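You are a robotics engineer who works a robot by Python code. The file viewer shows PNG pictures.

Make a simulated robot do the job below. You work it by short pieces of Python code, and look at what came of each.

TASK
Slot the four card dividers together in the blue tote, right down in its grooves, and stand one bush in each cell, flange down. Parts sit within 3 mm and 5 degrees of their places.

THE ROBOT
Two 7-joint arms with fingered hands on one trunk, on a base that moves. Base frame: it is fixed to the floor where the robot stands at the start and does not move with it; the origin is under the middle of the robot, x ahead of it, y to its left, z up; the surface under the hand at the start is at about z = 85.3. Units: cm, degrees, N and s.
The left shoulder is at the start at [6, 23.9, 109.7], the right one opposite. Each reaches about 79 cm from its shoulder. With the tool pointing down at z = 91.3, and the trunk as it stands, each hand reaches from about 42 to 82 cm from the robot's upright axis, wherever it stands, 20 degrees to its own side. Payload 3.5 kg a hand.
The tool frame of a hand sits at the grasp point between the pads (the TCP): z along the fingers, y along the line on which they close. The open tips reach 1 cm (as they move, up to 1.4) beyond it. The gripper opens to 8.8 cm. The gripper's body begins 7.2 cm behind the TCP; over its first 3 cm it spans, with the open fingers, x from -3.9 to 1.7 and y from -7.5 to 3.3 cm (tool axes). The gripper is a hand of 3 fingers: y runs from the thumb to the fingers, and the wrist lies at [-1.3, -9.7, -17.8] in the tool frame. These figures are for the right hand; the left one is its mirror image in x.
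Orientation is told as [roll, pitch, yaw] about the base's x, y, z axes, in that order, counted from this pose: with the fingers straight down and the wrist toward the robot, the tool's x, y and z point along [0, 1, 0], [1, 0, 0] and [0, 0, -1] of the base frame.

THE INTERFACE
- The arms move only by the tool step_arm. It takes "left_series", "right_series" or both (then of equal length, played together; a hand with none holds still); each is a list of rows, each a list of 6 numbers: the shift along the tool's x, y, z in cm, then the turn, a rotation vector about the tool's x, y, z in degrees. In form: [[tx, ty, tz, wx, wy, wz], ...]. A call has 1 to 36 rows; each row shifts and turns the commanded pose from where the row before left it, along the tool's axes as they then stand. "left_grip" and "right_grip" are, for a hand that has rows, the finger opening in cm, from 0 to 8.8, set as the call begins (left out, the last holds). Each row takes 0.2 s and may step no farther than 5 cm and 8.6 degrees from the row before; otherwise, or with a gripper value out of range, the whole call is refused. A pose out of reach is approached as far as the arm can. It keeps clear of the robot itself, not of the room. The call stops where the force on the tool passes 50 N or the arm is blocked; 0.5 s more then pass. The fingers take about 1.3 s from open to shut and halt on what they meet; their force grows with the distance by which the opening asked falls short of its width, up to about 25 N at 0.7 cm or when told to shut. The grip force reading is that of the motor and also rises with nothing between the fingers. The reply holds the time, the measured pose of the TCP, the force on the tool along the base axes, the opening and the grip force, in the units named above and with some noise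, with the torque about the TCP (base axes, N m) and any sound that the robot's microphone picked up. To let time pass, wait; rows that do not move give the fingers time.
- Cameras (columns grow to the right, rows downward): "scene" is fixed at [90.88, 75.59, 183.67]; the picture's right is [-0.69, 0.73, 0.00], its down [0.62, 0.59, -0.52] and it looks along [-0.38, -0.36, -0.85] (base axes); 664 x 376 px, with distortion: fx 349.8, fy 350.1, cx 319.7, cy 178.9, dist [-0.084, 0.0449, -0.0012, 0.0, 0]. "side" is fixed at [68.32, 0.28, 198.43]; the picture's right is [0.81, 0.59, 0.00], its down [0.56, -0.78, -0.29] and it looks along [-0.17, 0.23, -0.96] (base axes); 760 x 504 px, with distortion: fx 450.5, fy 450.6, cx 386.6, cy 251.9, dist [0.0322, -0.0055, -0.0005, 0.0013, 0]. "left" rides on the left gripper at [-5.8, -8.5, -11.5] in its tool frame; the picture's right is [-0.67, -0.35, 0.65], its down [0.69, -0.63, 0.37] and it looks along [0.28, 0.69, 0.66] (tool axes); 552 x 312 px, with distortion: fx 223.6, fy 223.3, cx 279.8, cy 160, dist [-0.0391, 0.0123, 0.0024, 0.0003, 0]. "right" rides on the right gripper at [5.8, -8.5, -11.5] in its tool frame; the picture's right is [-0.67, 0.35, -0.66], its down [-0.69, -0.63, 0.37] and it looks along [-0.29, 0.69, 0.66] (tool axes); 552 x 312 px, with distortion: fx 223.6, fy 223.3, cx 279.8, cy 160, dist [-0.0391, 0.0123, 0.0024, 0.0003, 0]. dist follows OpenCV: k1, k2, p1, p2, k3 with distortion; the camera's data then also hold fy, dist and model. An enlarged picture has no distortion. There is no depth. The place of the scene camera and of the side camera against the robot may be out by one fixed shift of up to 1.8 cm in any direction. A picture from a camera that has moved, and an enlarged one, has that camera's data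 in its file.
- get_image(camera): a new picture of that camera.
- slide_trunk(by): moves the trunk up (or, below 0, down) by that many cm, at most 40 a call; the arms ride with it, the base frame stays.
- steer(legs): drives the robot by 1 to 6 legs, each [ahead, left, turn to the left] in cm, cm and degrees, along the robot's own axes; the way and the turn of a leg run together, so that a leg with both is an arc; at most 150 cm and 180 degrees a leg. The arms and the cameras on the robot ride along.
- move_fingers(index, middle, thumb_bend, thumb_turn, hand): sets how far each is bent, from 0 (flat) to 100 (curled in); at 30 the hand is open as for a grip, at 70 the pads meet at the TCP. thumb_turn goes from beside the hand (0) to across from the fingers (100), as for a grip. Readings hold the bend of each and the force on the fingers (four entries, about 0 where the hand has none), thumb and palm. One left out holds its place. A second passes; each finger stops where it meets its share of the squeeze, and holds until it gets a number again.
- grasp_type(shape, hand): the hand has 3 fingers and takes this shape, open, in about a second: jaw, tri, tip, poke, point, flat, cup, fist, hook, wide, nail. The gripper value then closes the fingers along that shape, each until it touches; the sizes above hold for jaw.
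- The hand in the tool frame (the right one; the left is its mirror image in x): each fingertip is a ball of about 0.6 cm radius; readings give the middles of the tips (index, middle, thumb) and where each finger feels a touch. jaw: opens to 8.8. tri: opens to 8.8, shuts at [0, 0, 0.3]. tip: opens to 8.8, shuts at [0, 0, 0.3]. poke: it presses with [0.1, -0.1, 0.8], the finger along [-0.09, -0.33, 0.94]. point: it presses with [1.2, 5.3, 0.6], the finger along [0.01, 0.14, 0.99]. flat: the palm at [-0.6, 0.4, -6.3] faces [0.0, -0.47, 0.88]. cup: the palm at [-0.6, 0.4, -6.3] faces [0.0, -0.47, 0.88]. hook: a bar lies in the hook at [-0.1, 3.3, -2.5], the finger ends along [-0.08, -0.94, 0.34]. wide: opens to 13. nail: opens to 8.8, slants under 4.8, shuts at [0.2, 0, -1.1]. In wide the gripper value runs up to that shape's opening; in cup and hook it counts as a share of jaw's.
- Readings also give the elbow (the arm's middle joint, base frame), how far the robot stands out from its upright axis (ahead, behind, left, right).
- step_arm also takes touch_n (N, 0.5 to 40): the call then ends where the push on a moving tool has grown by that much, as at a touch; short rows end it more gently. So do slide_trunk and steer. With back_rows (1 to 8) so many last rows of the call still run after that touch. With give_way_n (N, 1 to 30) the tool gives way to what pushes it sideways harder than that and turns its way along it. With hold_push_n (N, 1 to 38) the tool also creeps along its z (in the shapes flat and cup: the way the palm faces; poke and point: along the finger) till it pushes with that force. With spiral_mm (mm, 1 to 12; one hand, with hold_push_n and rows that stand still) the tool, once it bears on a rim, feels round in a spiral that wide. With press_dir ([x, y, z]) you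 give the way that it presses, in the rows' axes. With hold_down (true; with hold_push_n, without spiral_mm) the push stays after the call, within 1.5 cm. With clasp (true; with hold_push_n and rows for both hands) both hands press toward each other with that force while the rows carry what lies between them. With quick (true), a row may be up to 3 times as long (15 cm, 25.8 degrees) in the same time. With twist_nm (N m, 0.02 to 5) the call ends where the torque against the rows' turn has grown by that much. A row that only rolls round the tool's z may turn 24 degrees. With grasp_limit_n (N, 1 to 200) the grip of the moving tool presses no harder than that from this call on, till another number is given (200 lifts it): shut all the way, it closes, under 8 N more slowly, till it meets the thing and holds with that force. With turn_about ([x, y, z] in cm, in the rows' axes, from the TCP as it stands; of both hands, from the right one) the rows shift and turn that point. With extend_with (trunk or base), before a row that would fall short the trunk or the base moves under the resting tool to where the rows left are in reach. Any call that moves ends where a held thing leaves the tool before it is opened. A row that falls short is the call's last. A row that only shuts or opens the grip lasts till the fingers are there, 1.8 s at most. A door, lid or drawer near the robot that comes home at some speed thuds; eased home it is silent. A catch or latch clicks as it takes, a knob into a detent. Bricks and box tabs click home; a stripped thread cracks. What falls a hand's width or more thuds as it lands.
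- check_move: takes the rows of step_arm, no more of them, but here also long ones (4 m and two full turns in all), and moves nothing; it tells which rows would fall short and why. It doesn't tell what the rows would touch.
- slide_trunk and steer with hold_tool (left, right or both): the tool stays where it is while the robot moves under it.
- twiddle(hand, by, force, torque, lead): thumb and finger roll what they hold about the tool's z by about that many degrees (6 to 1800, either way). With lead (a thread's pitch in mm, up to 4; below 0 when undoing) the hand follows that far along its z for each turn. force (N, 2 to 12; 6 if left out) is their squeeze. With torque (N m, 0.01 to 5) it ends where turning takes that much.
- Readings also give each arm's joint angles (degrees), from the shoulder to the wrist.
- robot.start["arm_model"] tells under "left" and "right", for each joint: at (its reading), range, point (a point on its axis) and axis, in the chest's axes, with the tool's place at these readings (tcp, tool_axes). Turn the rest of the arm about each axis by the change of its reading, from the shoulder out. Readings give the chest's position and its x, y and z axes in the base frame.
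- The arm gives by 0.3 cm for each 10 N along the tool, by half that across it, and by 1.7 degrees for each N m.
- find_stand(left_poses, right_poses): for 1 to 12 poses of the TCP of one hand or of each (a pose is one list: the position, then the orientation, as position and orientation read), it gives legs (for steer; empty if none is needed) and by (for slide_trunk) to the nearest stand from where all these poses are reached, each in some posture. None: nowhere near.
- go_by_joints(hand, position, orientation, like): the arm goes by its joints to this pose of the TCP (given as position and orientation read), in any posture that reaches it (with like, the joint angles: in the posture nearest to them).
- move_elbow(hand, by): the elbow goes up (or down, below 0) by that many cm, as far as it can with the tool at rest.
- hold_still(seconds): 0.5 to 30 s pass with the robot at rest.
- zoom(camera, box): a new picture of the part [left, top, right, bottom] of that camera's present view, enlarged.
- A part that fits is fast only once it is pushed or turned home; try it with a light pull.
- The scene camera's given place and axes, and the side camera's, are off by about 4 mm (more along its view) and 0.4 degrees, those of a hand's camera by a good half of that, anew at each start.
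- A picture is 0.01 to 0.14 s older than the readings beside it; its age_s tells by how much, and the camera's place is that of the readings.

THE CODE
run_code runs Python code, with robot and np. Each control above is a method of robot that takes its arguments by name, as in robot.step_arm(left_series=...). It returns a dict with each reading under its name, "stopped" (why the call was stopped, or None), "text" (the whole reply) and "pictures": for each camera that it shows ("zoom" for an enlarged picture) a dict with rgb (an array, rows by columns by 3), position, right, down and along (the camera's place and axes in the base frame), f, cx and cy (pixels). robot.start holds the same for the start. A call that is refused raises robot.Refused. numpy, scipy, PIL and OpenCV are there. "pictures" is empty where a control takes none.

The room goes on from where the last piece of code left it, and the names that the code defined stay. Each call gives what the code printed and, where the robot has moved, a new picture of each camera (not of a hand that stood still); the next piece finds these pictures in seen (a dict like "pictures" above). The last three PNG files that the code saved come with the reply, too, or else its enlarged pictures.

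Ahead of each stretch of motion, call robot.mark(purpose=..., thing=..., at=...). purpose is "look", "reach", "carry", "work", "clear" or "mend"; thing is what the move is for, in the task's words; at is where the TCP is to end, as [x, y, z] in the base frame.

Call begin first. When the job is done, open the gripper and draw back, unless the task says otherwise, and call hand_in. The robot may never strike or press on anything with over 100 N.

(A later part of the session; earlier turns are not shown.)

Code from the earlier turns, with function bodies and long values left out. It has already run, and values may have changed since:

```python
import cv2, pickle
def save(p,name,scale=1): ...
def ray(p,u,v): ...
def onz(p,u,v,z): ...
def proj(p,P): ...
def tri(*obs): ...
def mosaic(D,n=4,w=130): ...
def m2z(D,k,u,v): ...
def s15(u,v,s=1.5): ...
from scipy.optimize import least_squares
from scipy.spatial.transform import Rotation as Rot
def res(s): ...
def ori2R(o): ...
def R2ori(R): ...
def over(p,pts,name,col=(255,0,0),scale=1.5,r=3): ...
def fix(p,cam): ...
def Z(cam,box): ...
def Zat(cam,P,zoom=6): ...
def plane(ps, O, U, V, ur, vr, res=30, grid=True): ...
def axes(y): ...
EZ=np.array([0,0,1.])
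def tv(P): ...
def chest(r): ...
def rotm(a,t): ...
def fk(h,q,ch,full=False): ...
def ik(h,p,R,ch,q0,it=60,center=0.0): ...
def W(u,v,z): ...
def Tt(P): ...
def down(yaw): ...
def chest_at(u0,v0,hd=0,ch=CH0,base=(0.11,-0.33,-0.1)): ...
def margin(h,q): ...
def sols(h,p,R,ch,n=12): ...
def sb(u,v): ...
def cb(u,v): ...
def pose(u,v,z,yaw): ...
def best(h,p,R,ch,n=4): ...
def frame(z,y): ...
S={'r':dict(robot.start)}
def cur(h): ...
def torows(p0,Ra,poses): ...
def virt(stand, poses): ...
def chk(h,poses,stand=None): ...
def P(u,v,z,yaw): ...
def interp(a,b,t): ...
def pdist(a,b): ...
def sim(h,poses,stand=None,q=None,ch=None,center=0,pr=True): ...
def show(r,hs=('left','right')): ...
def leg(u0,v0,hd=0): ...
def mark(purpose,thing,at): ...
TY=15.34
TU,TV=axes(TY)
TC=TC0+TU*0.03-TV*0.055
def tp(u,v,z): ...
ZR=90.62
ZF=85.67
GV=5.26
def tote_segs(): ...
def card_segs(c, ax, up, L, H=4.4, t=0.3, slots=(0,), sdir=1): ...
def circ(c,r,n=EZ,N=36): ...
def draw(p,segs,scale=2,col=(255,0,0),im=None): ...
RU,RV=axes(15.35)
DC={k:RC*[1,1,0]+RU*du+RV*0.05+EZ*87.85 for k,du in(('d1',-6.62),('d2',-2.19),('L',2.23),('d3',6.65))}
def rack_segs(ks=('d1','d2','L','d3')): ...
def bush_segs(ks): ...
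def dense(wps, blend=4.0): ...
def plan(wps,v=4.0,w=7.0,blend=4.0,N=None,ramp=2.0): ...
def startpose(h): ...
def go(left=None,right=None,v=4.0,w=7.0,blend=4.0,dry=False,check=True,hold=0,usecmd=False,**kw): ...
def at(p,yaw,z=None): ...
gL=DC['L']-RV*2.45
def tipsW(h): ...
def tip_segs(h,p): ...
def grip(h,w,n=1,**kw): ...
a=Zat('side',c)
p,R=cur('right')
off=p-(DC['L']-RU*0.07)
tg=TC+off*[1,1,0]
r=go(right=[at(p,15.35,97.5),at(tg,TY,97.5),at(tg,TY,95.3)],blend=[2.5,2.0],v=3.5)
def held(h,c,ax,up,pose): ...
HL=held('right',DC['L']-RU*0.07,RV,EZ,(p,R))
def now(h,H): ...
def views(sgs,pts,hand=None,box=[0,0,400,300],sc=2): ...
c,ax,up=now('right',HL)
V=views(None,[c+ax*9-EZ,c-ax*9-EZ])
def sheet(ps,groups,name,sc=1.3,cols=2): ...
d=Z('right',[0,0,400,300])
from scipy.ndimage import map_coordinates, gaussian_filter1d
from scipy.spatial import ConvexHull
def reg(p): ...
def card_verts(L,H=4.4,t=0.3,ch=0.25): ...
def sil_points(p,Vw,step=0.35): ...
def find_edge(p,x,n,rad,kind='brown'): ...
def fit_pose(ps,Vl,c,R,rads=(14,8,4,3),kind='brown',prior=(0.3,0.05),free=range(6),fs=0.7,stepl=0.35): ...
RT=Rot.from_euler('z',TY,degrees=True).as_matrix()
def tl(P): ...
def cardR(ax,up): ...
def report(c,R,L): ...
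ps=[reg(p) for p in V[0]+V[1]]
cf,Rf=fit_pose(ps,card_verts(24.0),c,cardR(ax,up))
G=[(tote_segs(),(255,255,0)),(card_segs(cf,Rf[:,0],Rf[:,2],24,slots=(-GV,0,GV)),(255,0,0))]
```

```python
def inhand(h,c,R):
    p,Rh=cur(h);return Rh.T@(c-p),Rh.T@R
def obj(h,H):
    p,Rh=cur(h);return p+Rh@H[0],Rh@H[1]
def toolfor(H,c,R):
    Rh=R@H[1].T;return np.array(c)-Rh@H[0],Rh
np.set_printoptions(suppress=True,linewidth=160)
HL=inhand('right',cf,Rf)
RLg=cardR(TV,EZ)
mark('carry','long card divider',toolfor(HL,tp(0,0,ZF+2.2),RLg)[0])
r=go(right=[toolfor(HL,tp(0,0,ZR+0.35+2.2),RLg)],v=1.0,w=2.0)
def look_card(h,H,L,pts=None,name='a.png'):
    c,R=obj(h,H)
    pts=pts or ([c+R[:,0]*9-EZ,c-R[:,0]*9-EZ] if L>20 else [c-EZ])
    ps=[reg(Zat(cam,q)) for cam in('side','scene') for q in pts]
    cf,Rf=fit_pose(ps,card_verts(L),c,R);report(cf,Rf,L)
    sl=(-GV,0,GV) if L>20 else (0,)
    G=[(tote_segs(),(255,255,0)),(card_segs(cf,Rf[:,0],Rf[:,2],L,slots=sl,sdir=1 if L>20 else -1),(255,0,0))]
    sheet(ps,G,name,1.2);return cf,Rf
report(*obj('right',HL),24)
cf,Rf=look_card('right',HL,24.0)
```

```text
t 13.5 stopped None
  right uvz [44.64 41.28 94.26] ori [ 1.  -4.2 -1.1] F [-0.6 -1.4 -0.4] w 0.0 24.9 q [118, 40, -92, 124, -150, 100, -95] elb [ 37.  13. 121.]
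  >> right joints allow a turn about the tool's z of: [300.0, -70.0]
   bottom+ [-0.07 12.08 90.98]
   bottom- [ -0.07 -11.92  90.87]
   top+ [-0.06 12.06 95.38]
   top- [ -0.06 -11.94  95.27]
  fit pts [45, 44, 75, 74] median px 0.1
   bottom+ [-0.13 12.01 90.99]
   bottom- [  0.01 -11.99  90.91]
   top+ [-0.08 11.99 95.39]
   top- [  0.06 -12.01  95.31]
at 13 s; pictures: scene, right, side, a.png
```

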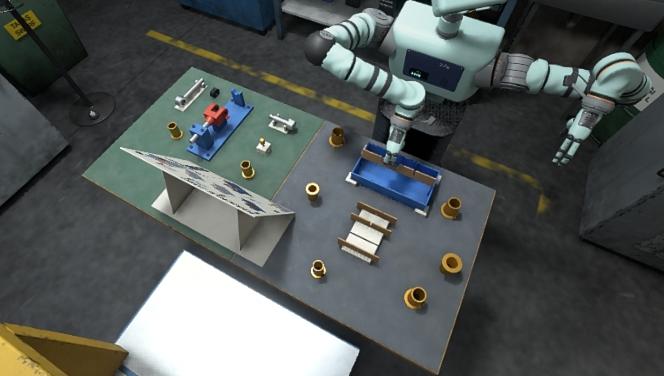

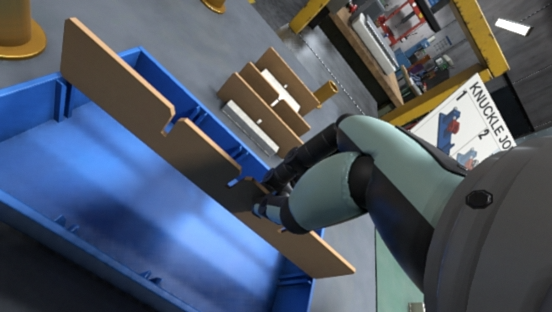

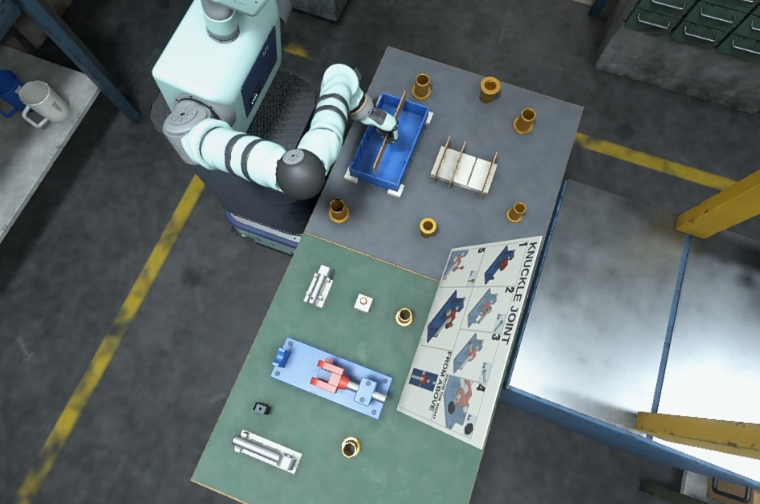

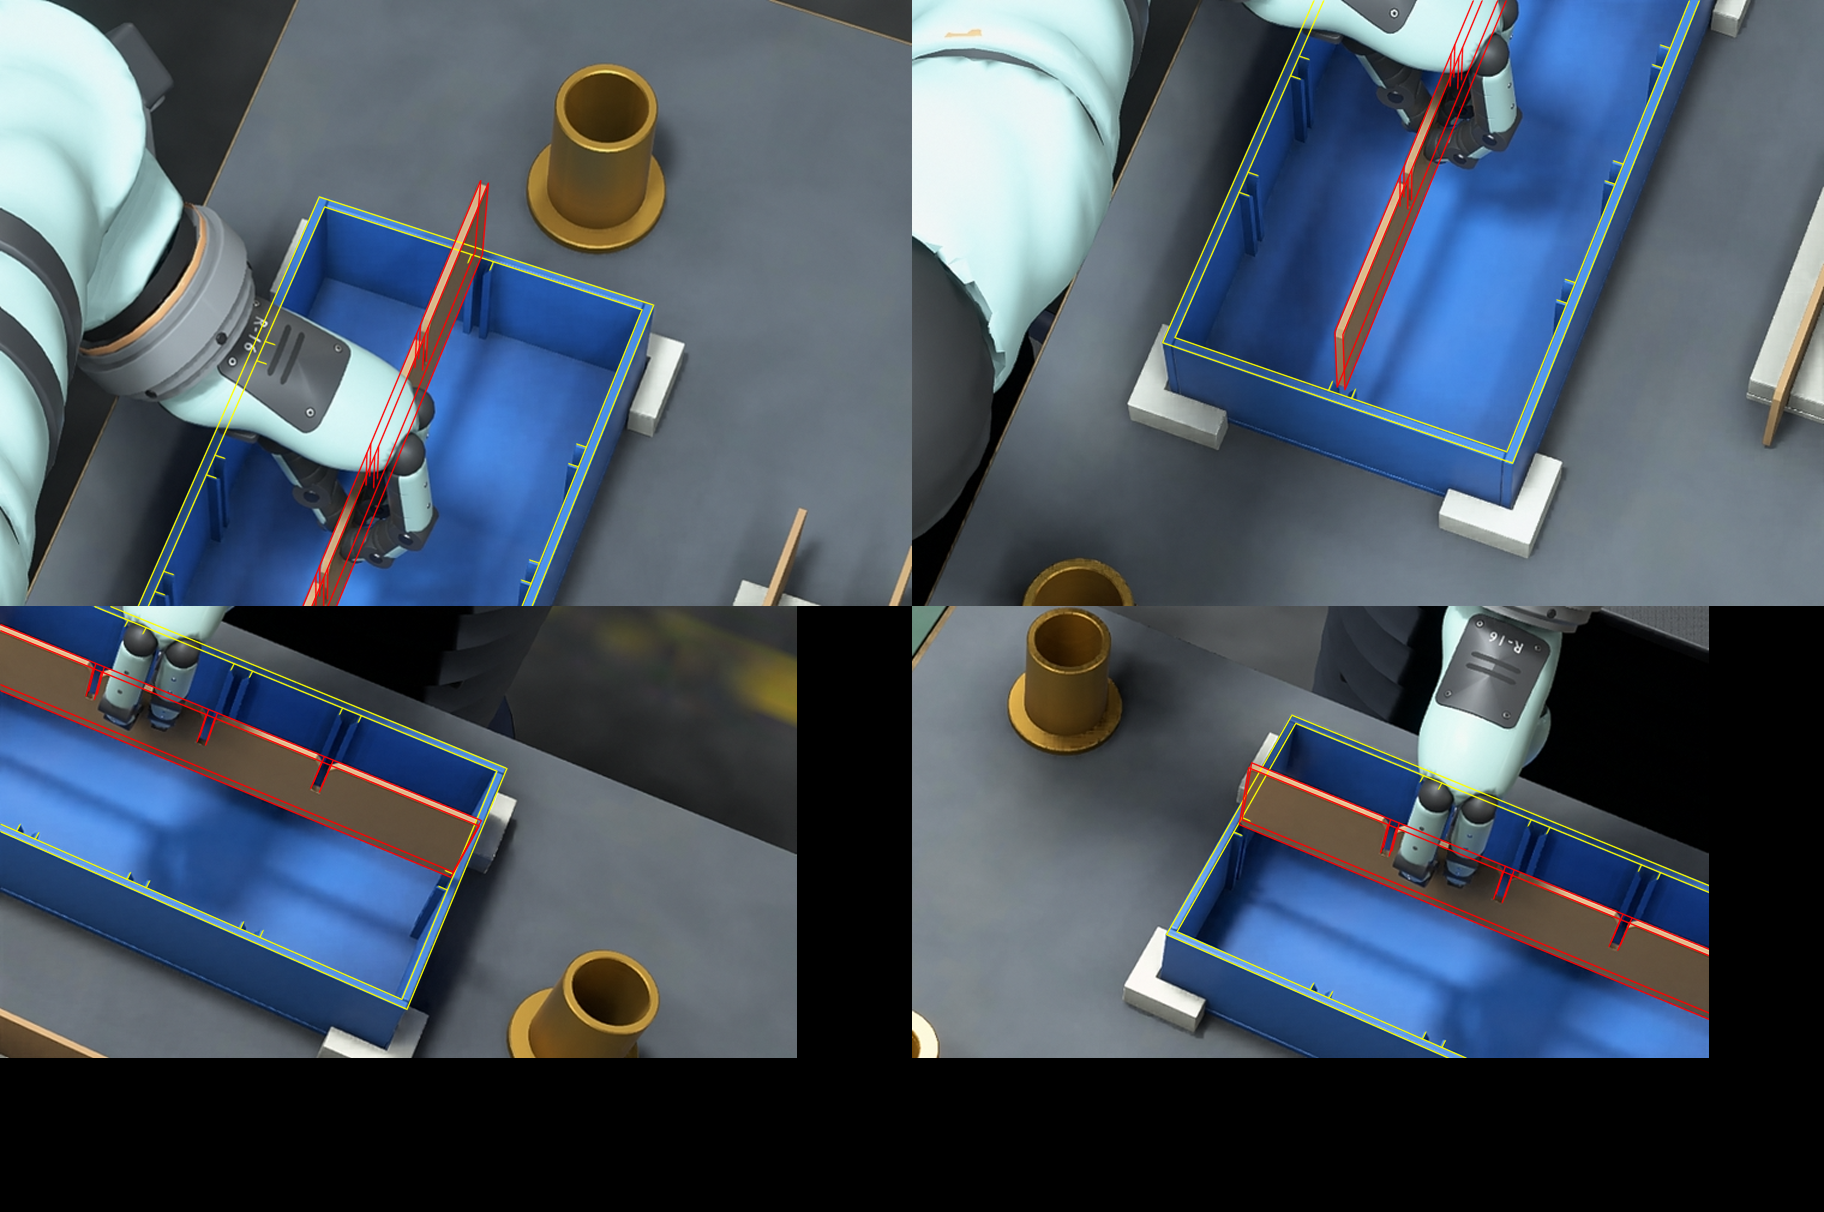

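```python
HL=inhand('right',cf,Rf)
mark('work','long card divider',toolfor(HL,tp(0,0,ZF+2.2),RLg)[0])
r=go(right=[toolfor(HL,tp(0,0,ZR-0.3+2.2),RLg),toolfor(HL,tp(0,0,ZF-0.4+2.2),RLg)],v=0.5,w=2.0,blend=0.3,touch_n=6)
report(*obj('right',HL),24);print(r['right_wrist_torque'])
cf,Rf=look_card('right',HL,24.0)
```

```text
t 16.6 stopped stopped in row 13 (right hand): the force on the tool changed by as much as was asked; the commanded pose now lies on the row's line, as far along as the tool got
  right uvz [44.65 41.14 89.48] ori [ 0.9 -5.  -1.4] F [-0.5 -0.3  1.8] w 0.0 24.5 q [118, 35, -102, 123, -154, 95, -84] elb [ 38.  15. 121.]
  >> right joints allow a turn about the tool's z of: [300.0, -70.0]
   bottom+ [-0.01 11.86 86.19]
   bottom- [  0.01 -12.14  86.16]
   top+ [-0.01 11.86 90.59]
   top- [  0.   -12.14  90.56]
[0.01, 0.0, 0.0]
  fit pts [34, 29, 77, 64] median px 0.15
   bottom+ [-0.05 11.54 86.07]
   bottom- [ -0.05 -12.46  86.13]
   top+ [-0.02 11.55 90.47]
   top- [ -0.02 -12.45  90.53]
at 17 s; pictures: scene, right, side, a.png
```

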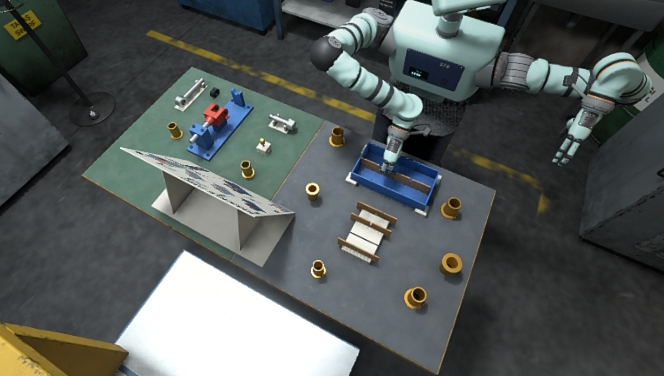

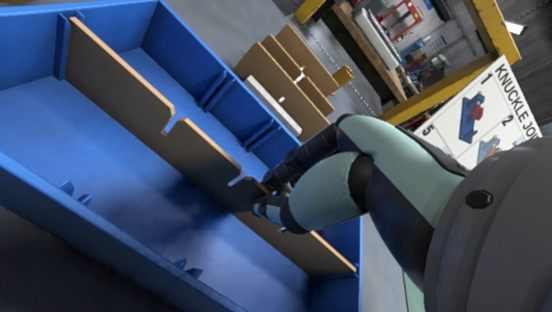

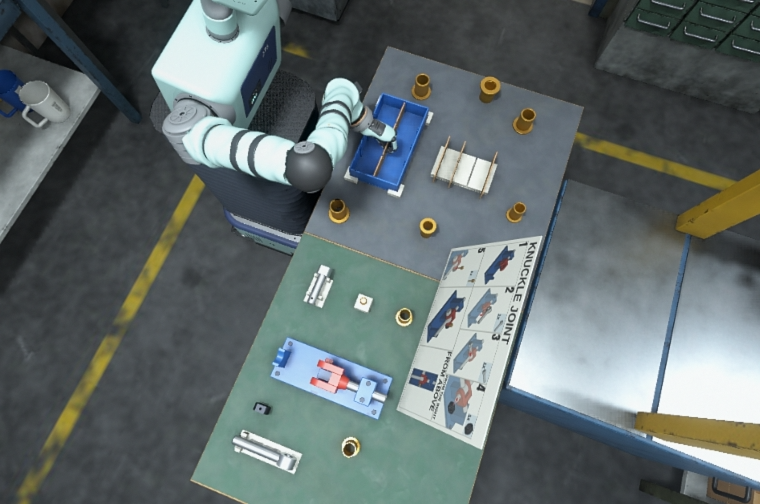

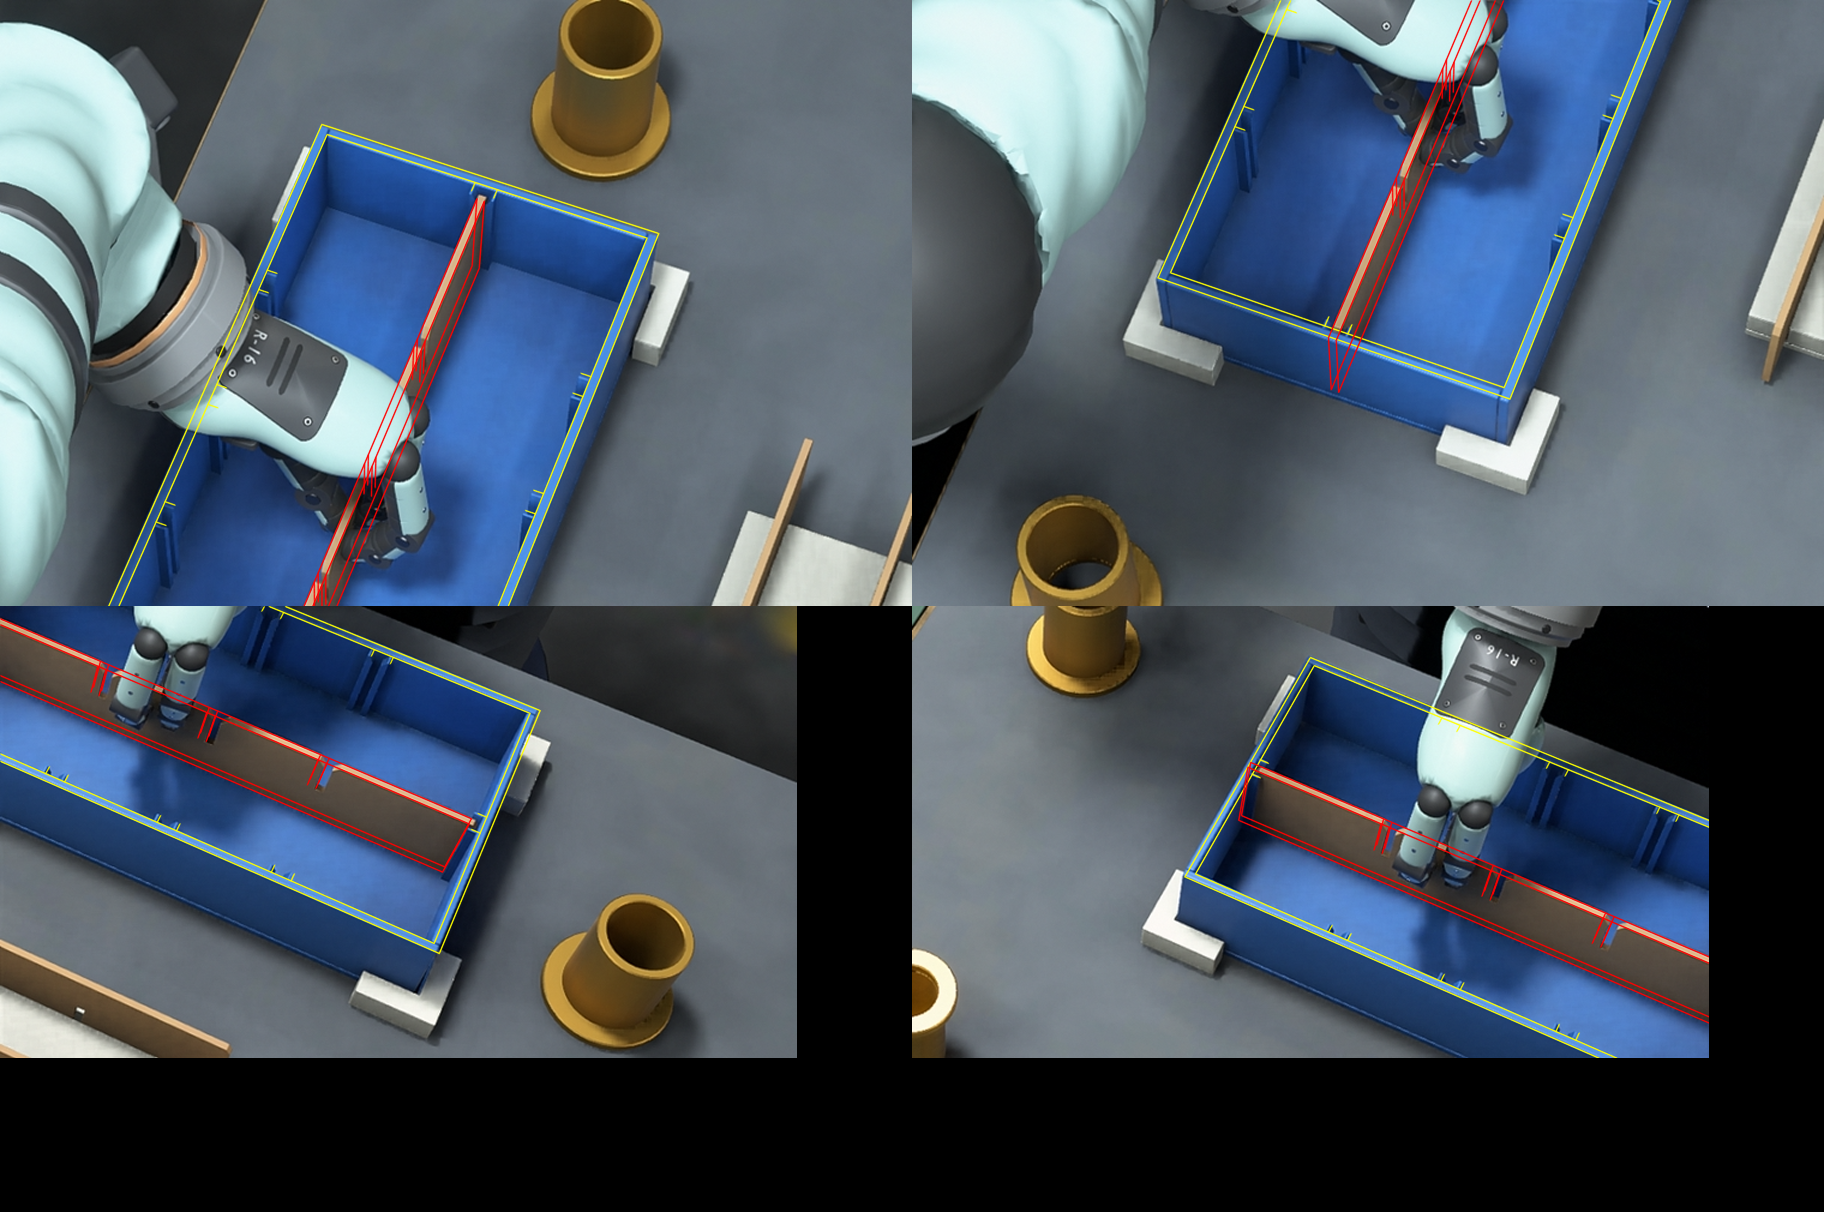

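```python
a=Z('right',[20,0,160,130]);save(a,'a.png',2.5)
b=reg(Zat('side',tp(0,11,88)));save(b['rgb'][130:380,230:530],'b.png',4)
c=reg(Zat('scene',tp(0,-10,88)));save(c['rgb'][90:290,200:480],'c.png',4)
```

```text
at 17 s; pictures: a.png, b.png, c.png
```

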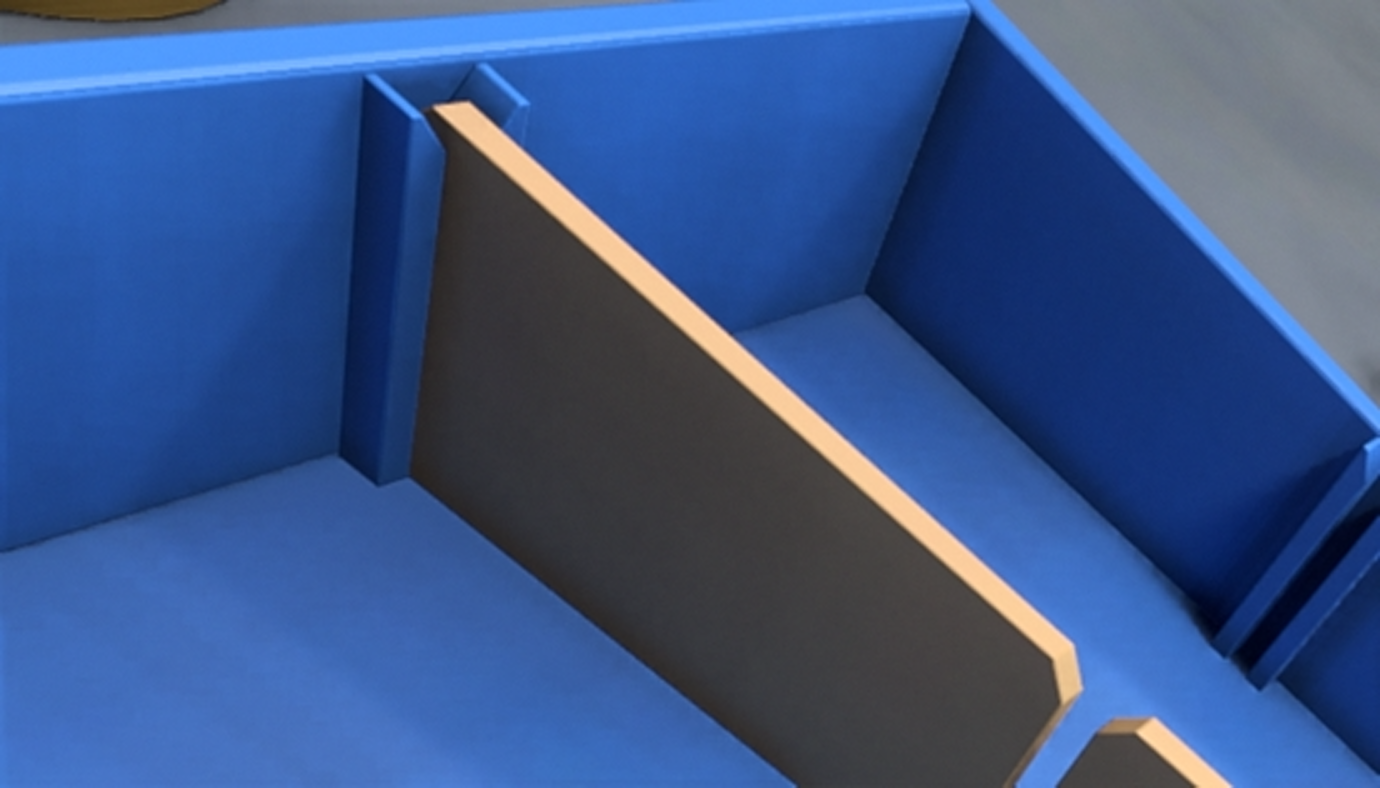

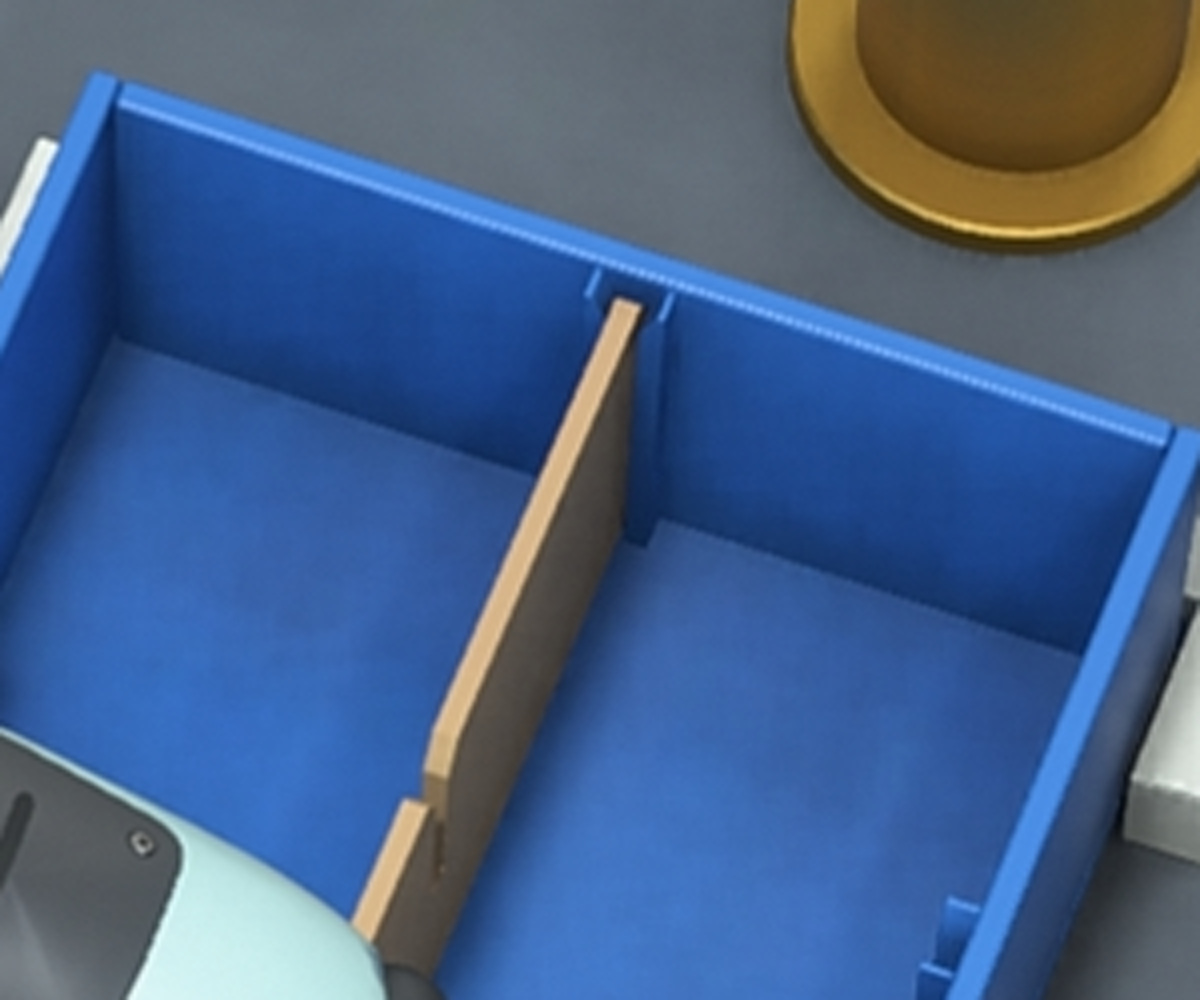

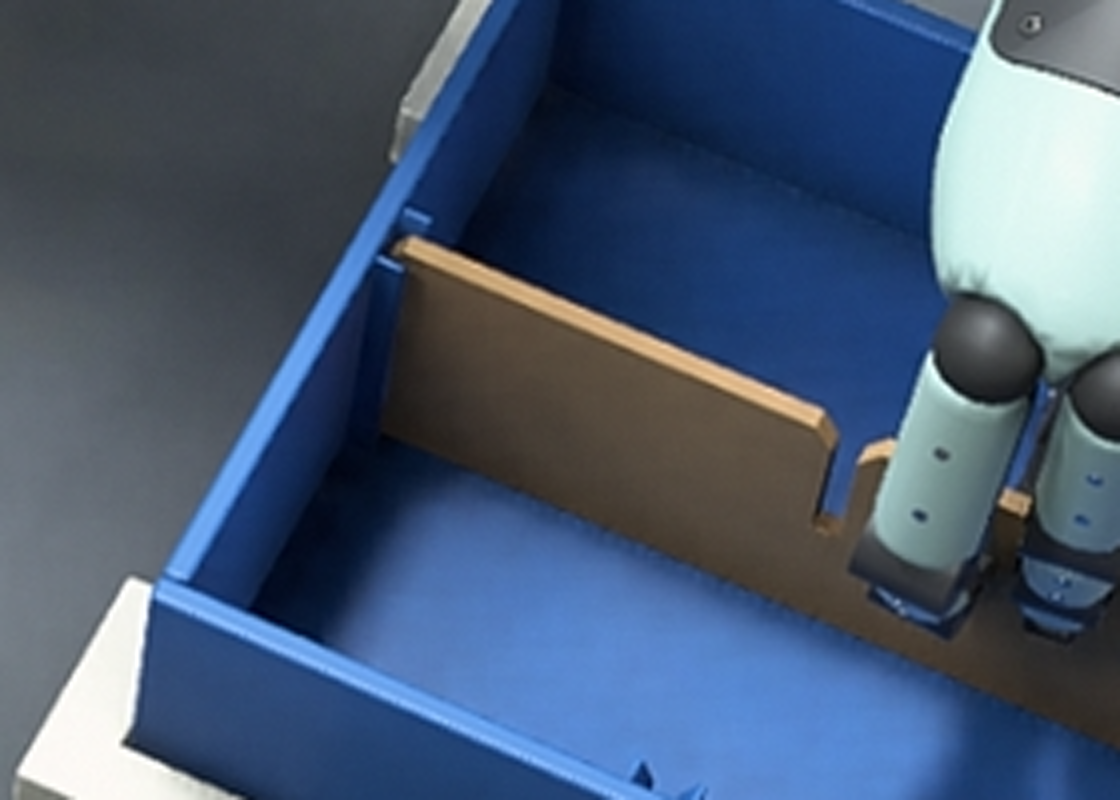

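```python
ZF=86.05
RHr=frame([0,1,0],[1,0,0]);RHl=frame([0,-1,0],[1,0,0])
HP=W(56,40,109)
g2=DC['d2']+RV*2.7
p,R=cur('right')
wp=[at(p,TY,95),at(g2-RU*0.1,15.35,95),at(g2-RU*0.1,15.35,89.4),at(g2,15.35,97),(HP-RV*1.3+EZ*2.7,RHr),(HP-RV*10+EZ*2.7,RHr)]
sim('right',wp);print(chk('right',wp))
ch=chest(S['r']);tgt=(HP+RV*7-EZ*2,RHl)
q0=np.array(S['r']['left_joint angles'])
for seed in([54,42,-25,125,55,-45,126],[80,60,-60,120,40,-45,126],[100,65,-80,120,20,-45,140],[100,65,-80,120,-130,40,-60]):
    q,e,Ps=ik('left',*tgt,ch,seed);print(q.round(0),round(e,2),'elbow',Tt(Ps[3]).round(0))
    print('   path elbow z',[int(fk('left',q0+(q-q0)*t,ch,True)[2][3][2]) for t in np.linspace(0,1,7)],'tcp',[Tt(fk('left',q0+(q-q0)*t,ch)[0]).round(0).tolist() for t in (.25,.5,.75)])
    sim('left',[(HP+RV*1.3-EZ*2,RHl),at(tp(2,0,0),TY-90,96),at(tp(2,0,0),TY-90,89.4),at(tp(2,0,0),TY-90,96),at(DC['d1']+RV*2,TY,96),at(DC['d1']+RV*2,TY,89.4),at(tp(2,-GV,0),TY-90,96),at(DC['d3']+RV*2,TY,96),at(DC['d3']+RV*2,TY,89.4)],q=q)
```

```text
1 [ 122.   40.  -95.  121. -139.   92.  -96.] e0.0 elbow [ 37. -28. 123.] zmin 122
   2 [ 114.   22.  -93.   64. -127.   76. -128.] e0.0 elbow [ 39. -19. 117.] zmin 117
   3 [ 109.   20.  -95.   63. -131.   72. -123.] e0.0 elbow [ 39. -19. 114.] zmin 114
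   4 [ 116.   23.  -93.   63. -125.   78. -130.] e0.0 elbow [ 38. -19. 118.] zmin 116
   5 [  65.   56.  -39.  112. -136.   23.  -68.] e0.0 elbow [ 31. -43. 102.] zmin 102
   6 [  81.   81.  -68.  113. -105.   -8.  -68.] e0.0 elbow [ 26. -49. 113.] zmin 104
every row is in reach
[ 54.  58. -35. 111.  75. -17.  96.] 0.0 elbow [28. 86. 99.]
   path elbow z [112, 108, 104, 100, 98, 98, 99] tcp [[40.0, 78.0, 109.0], [49.0, 73.0, 107.0], [55.0, 62.0, 106.0]]
   1 [ 55.  44. -32. 110.  61. -28. 108.] e0.0 elbow [30. 40. 95.] zmin 95
   2 [ 80.  48. -50. 104. 122. -84.   3.] e0.0 elbow [ 36.  37. 106.] zmin 98
   3 [ 72.  46. -52. 104. 114. -80.  -2.] e0.0 elbow [ 35.  37. 102.] zmin 102
   4 [ 80.  48. -50. 104. 122. -84.   3.] e0.0 elbow [ 36.  37. 106.] zmin 103
   5 [ 96.  43. -69.  94.  87. -98. 102.] e0.0 elbow [ 38.  32. 112.] zmin 107
   6 [ 90.  41. -72.  93.  77. -92. 103.] e0.0 elbow [ 38.  32. 108.] zmin 108
   7 [ 87.  42. -57. 100. 119. -79.   5.] e0.0 elbow [ 38.  33. 108.] zmin 108
   8 [102.  24. -71.  43.  87. -77.  66.] e0.0 elbow [ 40.  22. 112.] zmin 108
   9 [ 97.  22. -74.  42.  82. -69.  66.] e0.0 elbow [ 40.  22. 109.] zmin 109
[ 63.  66. -50. 112.  41.  -6. 132.] 0.0 elbow [ 28.  87. 104.]
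   path elbow z [112, 108, 105, 102, 101, 102, 104] tcp [[42.0, 79.0, 109.0], [52.0, 73.0, 108.0], [58.0, 62.0, 108.0]]
   1 [ 63.  54. -46. 111.  39. -17. 133.] e0.0 elbow [ 31.  42. 101.] zmin 101
   2 [ 134.   51. -123.  104.  -27.   36.  108.] e0.0 elbow [ 33.  32. 128.] zmin 103
   3 [ 125.   48. -124.  104.  -26.   27.  107.] e0.0 elbow [ 35.  32. 124.] zmin 124
   4 [ 134.   51. -124.  104.  -26.   36.  108.] e0.0 elbow [ 33.  32. 128.] zmin 126
   5 [ 146.   27. -143.   93.  109.  -31.   93.] e7.4 elbow [ 32.  19. 132.] zmin 129
   6 [ 139.   22. -145.   92.   92.  -27.  110.] e0.0 elbow [ 34.  18. 128.] zmin 128
   7 [ 146.   32. -141.   99.   20.   36.   77.] e0.1 elbow [ 31.  22. 132.] zmin 129
   8 [ 111.    6. -145.    4.  -48.   69.  170.] e4.5 elbow [ 38.  14. 111.] zmin 111
   9 [ 104.    7. -145.    4.  -36.   62.  170.] e5.4 elbow [ 38.  15. 108.] zmin 108
[ 66.  67. -54. 112.   9.  -4. 165.] 0.0 elbow [ 28.  87. 106.]
   path elbow z [112, 108, 105, 103, 102, 103, 105] tcp [[44.0, 81.0, 110.0], [55.0, 76.0, 109.0], [60.0, 63.0, 110.0]]
   1 [ 71.  59. -56. 111.  11. -14. 166.] e0.0 elbow [ 32.  43. 104.] zmin 104
   2 [ 119.   57. -103.  105.  -57.   44.  127.] e0.0 elbow [ 34.  36. 123.] zmin 106
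   3 [ 113.   53. -106.  104.  -59.   36.  128.] e0.0 elbow [ 36.  35. 120.] zmin 120
   4 [ 119.   57. -103.  105.  -57.   44.  127.] e0.0 elbow [ 34.  36. 123.] zmin 121
   5 [ 146.   27. -143.   93.  109.  -31.   93.] e7.4 elbow [ 32.  19. 132.] zmin 123
   6 [ 139.   22. -145.   92.   92.  -27.  110.] e0.0 elbow [ 34.  18. 128.] zmin 128
   7 [ 146.   32. -141.   99.   20.   36.   77.] e0.1 elbow [ 31.  22. 132.] zmin 129
   8 [ 111.    6. -145.    4.  -48.   69.  170.] e4.5 elbow [ 38.  14. 111.] zmin 111
   9 [ 104.    7. -145.    4.  -36.   62.  170.] e5.4 elbow [ 38.  15. 108.] zmin 108
[  64.   66.  -51.  112. -150.    5.  -41.] 0.0 elbow [ 28.  87. 105.]
   path elbow z [112, 108, 105, 103, 102, 102, 104] tcp [[45.0, 94.0, 115.0], [52.0, 91.0, 124.0], [55.0, 67.0, 124.0]]
   1 [  66.   56.  -49.  111. -157.   16.  -45.] e0.0 elbow [ 31.  42. 102.] zmin 102
   2 [ 142.   44. -137.  104. -162.  -35.  -76.] e0.0 elbow [ 32.  28. 131.] zmin 104
   3 [ 133.   42. -136.  104. -162.  -26.  -85.] e0.0 elbow [ 35.  28. 127.] zmin 127
   4 [ 143.   44. -138.  104. -160.  -35.  -78.] e0.0 elbow [ 32.  28. 131.] zmin 129
   5 [ 147.   26. -145.   93.  -83.   29. -103.] e1.5 elbow [ 32.  19. 132.] zmin 132
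   6 [ 139.   22. -145.   92. -102.   27.  -84.] e0.0 elbow [ 34.  18. 128.] zmin 128
   7 [ 147.   32. -141.   99. -142.  -36.  -85.] e0.1 elbow [ 31.  22. 132.] zmin 129
   8 [ 121.   26. -145.   47. -162.  -31.   -6.] e8.5 elbow [ 38.  22. 120.] zmin 120
   9 [ 118.   24. -145.   54. -162.  -17.   -7.] e9.3 elbow [ 39.  22. 118.] zmin 118
at 17 s; pictures: scene, side
```

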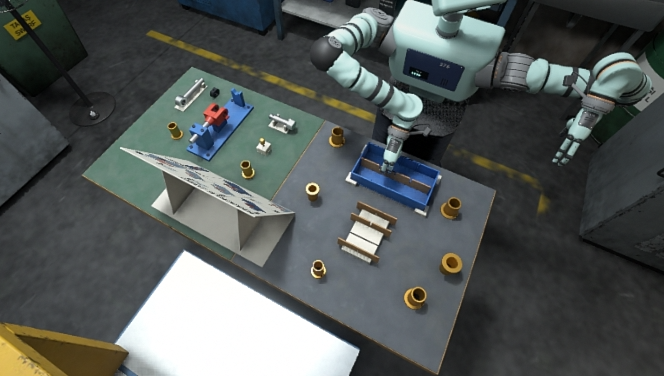

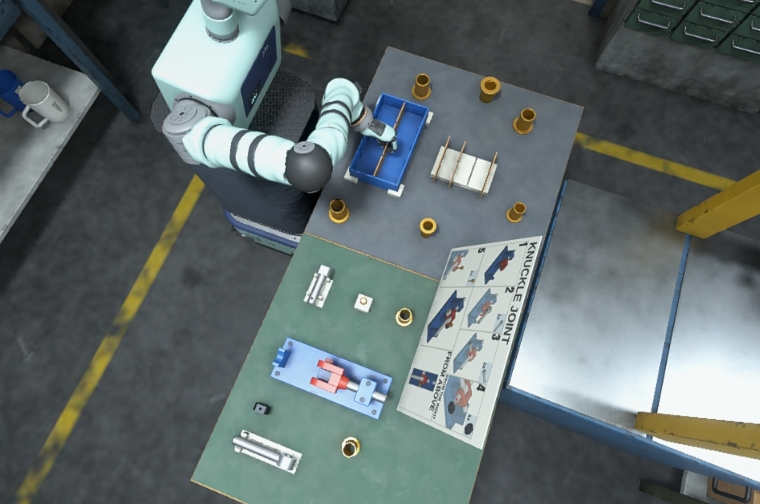

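```python
def hframes(roll):
    y=[np.cos(np.radians(roll)),0,np.sin(np.radians(roll))];return frame([0,1,0],y),frame([0,-1,0],y)
qr=sim('right',wp[:4],pr=False)
for roll,HP in[(-20,W(54,40,111)),(-30,W(54,40,109)),(-30,W(52,40,113))]:
    RHr,RHl=hframes(roll);xu=RHr[:,0];print('roll',roll,Tt(HP))
    sim('right',[(HP-RV*1.3+xu*2.7,RHr),(HP-RV*8+xu*2.7,RHr),at(W(50,12,100),TY+10)],q=qr)
    for seed in([54,52,-30,115,75,-45,100],[70,60,-50,115,80,-45,110]):
        q,e,Ps=ik('left',HP+RV*7-xu*2,RHl,ch,seed);print(' L',q.round(0),round(e,2),'elbow',Tt(Ps[3]).round(0))
        sim('left',[(HP+RV*1.3-xu*2,RHl),at(tp(2,0,0),TY-90,96),at(DC['d1']+RV*2,TY,96),at(DC['d3']+RV*2,TY,89.4)],q=q)
```

```text
roll -20 [ 54.  40. 111.]
   1 [  74.   62.  -43.  114. -122.   36.  -61.] e0.0 elbow [ 32. -44. 107.] zmin 107
   2 [ 68.  73. -39. 114. -98.  30. -79.] e0.0 elbow [ 27. -48. 109.] zmin 108
   3 [  80.   95.  -57.  123. -121.   73. -155.] e0.0 elbow [ 19. -51. 117.] zmin 110
 L [ 53.  55. -23. 118.  84. -46. 122.] 0.0 elbow [28. 85. 99.]
   1 [ 59.  47. -28. 117.  72. -50. 133.] e0.0 elbow [31. 40. 98.] zmin 98
   2 [ 74.  42. -40. 104. 120. -95.   8.] e0.0 elbow [ 36.  36. 103.] zmin 98
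   3 [  88.   39.  -57.   93.   84. -107.  102.] e0.0 elbow [ 38.  32. 108.] zmin 103
   4 [ 91.  19. -57.  42.  69. -76.  64.] e0.0 elbow [ 39.  22. 106.] zmin 106
 L [ 62.  67. -38. 118.  81. -30. 126.] 0.01 elbow [ 27.  87. 105.]
   1 [ 66.  56. -39. 117.  67. -39. 140.] e0.0 elbow [ 31.  43. 102.] zmin 102
   2 [ 79.  47. -48. 104. 122. -87.   4.] e0.0 elbow [ 36.  37. 105.] zmin 103
   3 [  94.   42.  -66.   94.   86. -100.  102.] e0.0 elbow [ 38.  32. 111.] zmin 106
   4 [ 94.  21. -64.  42.  75. -73.  65.] e0.0 elbow [ 39.  22. 108.] zmin 108
roll -30 [ 54.  40. 109.]
   1 [  75.   61.  -45.  112. -114.   40.  -62.] e0.0 elbow [ 32. -43. 107.] zmin 107
   2 [ 68.  71. -39. 112. -95.  37. -79.] e0.0 elbow [ 28. -47. 108.] zmin 108
   3 [  80.   95.  -57.  123. -121.   73. -155.] e0.0 elbow [ 19. -51. 117.] zmin 109
 L [ 54.  57. -25. 117.  90. -50. 129.] 0.02 elbow [28. 85. 99.]
   1 [ 60.  49. -31. 117.  78. -53. 140.] e0.0 elbow [31. 41. 99.] zmin 99
   2 [ 73.  41. -38. 104. 120. -98.   9.] e0.0 elbow [ 36.  35. 102.] zmin 99
   3 [  87.   38.  -54.   93.   84. -110.  101.] e0.0 elbow [ 38.  31. 107.] zmin 102
   4 [ 91.  19. -54.  42.  67. -77.  64.] e0.0 elbow [ 39.  21. 106.] zmin 105
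 L [ 64.  68. -41. 118.  89. -34. 130.] 0.0 elbow [ 27.  88. 106.]
   1 [ 68.  58. -44. 117.  74. -40. 145.] e0.0 elbow [ 31.  43. 104.] zmin 104
   2 [ 77.  46. -46. 104. 121. -89.   5.] e0.0 elbow [ 36.  37. 105.] zmin 103
   3 [  93.   41.  -64.   94.   86. -102.  102.] e0.0 elbow [ 38.  32. 110.] zmin 105
   4 [ 93.  20. -62.  42.  73. -74.  65.] e0.0 elbow [ 39.  22. 107.] zmin 107
roll -30 [ 52.  40. 113.]
   1 [  79.   64.  -43.  115. -114.   43.  -58.] e0.0 elbow [ 32. -44. 110.] zmin 110
   2 [ 71.  74. -37. 115. -95.  41. -74.] e0.0 elbow [ 27. -48. 110.] zmin 110
   3 [  79.   95.  -56.  123. -121.   74. -156.] e0.0 elbow [ 19. -51. 117.] zmin 111
 L [ 58.  60. -23. 121.  92. -53. 137.] 0.0 elbow [ 28.  86. 102.]
   1 [ 65.  52. -30. 121.  80. -57. 148.] e0.0 elbow [ 32.  42. 102.] zmin 102
   2 [  72.   40.  -37.  104.  120. -100.   10.] e0.0 elbow [ 36.  35. 101.] zmin 100
   3 [  86.   37.  -53.   93.   83. -111.  101.] e0.0 elbow [ 38.  31. 107.] zmin 101
   4 [ 91.  19. -53.  42.  67. -77.  63.] e0.0 elbow [ 39.  21. 106.] zmin 105
 L [ 67.  72. -39. 122.  91. -37. 136.] 0.01 elbow [ 27.  88. 108.]
   1 [ 73.  61. -43. 121.  77. -44. 152.] e0.0 elbow [ 32.  44. 107.] zmin 107
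   2 [ 77.  45. -45. 104. 121. -90.   6.] e0.0 elbow [ 36.  37. 104.] zmin 104
   3 [  92.   41.  -63.   94.   86. -103.  102.] e0.0 elbow [ 38.  32. 110.] zmin 104
   4 [ 93.  20. -61.  42.  72. -75.  65.] e0.0 elbow [ 39.  22. 107.] zmin 107
at 17 s; pictures: none, as the robot has not moved
```

```python
print('in hand',HL[0].round(2),HL[1].round(3))
p,R=cur('right')
mark('clear','long card divider',p+EZ*5)
r=grip('right',2.0)
mark('reach','short card divider (slot up)',at(g2,15.35,89.4)[0])
gp=g2-RU*0.15
r=go(right=[(p+EZ*5.5,R),at(gp,15.35,95),at(gp,15.35,89.35)],blend=[2.5,2.5],v=3.0)
print('target',Tt(gp))
c=cur('right')[0]
a=Zat('side',c);d=Z('right',[60,60,380,300])
for p_,n in((a,'a'),(d,'c')):
    im=draw(p_,rack_segs(['d1','d2','d3']),2);im=draw(p_,tip_segs('right',p_),2,(0,255,0),im);save(im,n+'.png')
```

```text
in hand [2.41 0.03 1.15] [[ 1.    -0.023  0.014]
 [-0.024 -0.996  0.086]
 [ 0.012 -0.086 -0.996]]
t 18.1 stopped None
  right uvz [44.63 41.17 89.44] ori [ 0.9 -5.  -1.4] F [-0.7 -0.7 -0.6] w 1.83 0.1 q [118, 35, -102, 123, -154, 95, -84] elb [ 38.  15. 120.]
  >> right joints allow a turn about the tool's z of: [300.0, -70.0]
   tips [[0.5, 1.66, 0.41], [-0.89, 1.6, 0.36], [0.03, -1.59, 0.14]] ff [0.0, 0.1, 0.0, 0.0, 0.0, 0.2]
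t 20.9 stopped None
  right uvz [64.15 46.24 89.34] ori [-0.4 -0.2 -0.3] F [-0.3  0.1 -0.2] w 1.9 0.1 q [109, 21, -95, 65, -132, 73, -122] elb [ 39.  21. 114.]
  >> right joints allow a turn about the tool's z of: [40.0, -40.0]
target [63.97018115 46.32801363 87.85      ]
at 21 s; pictures: scene, right, side, a.png, c.png
```

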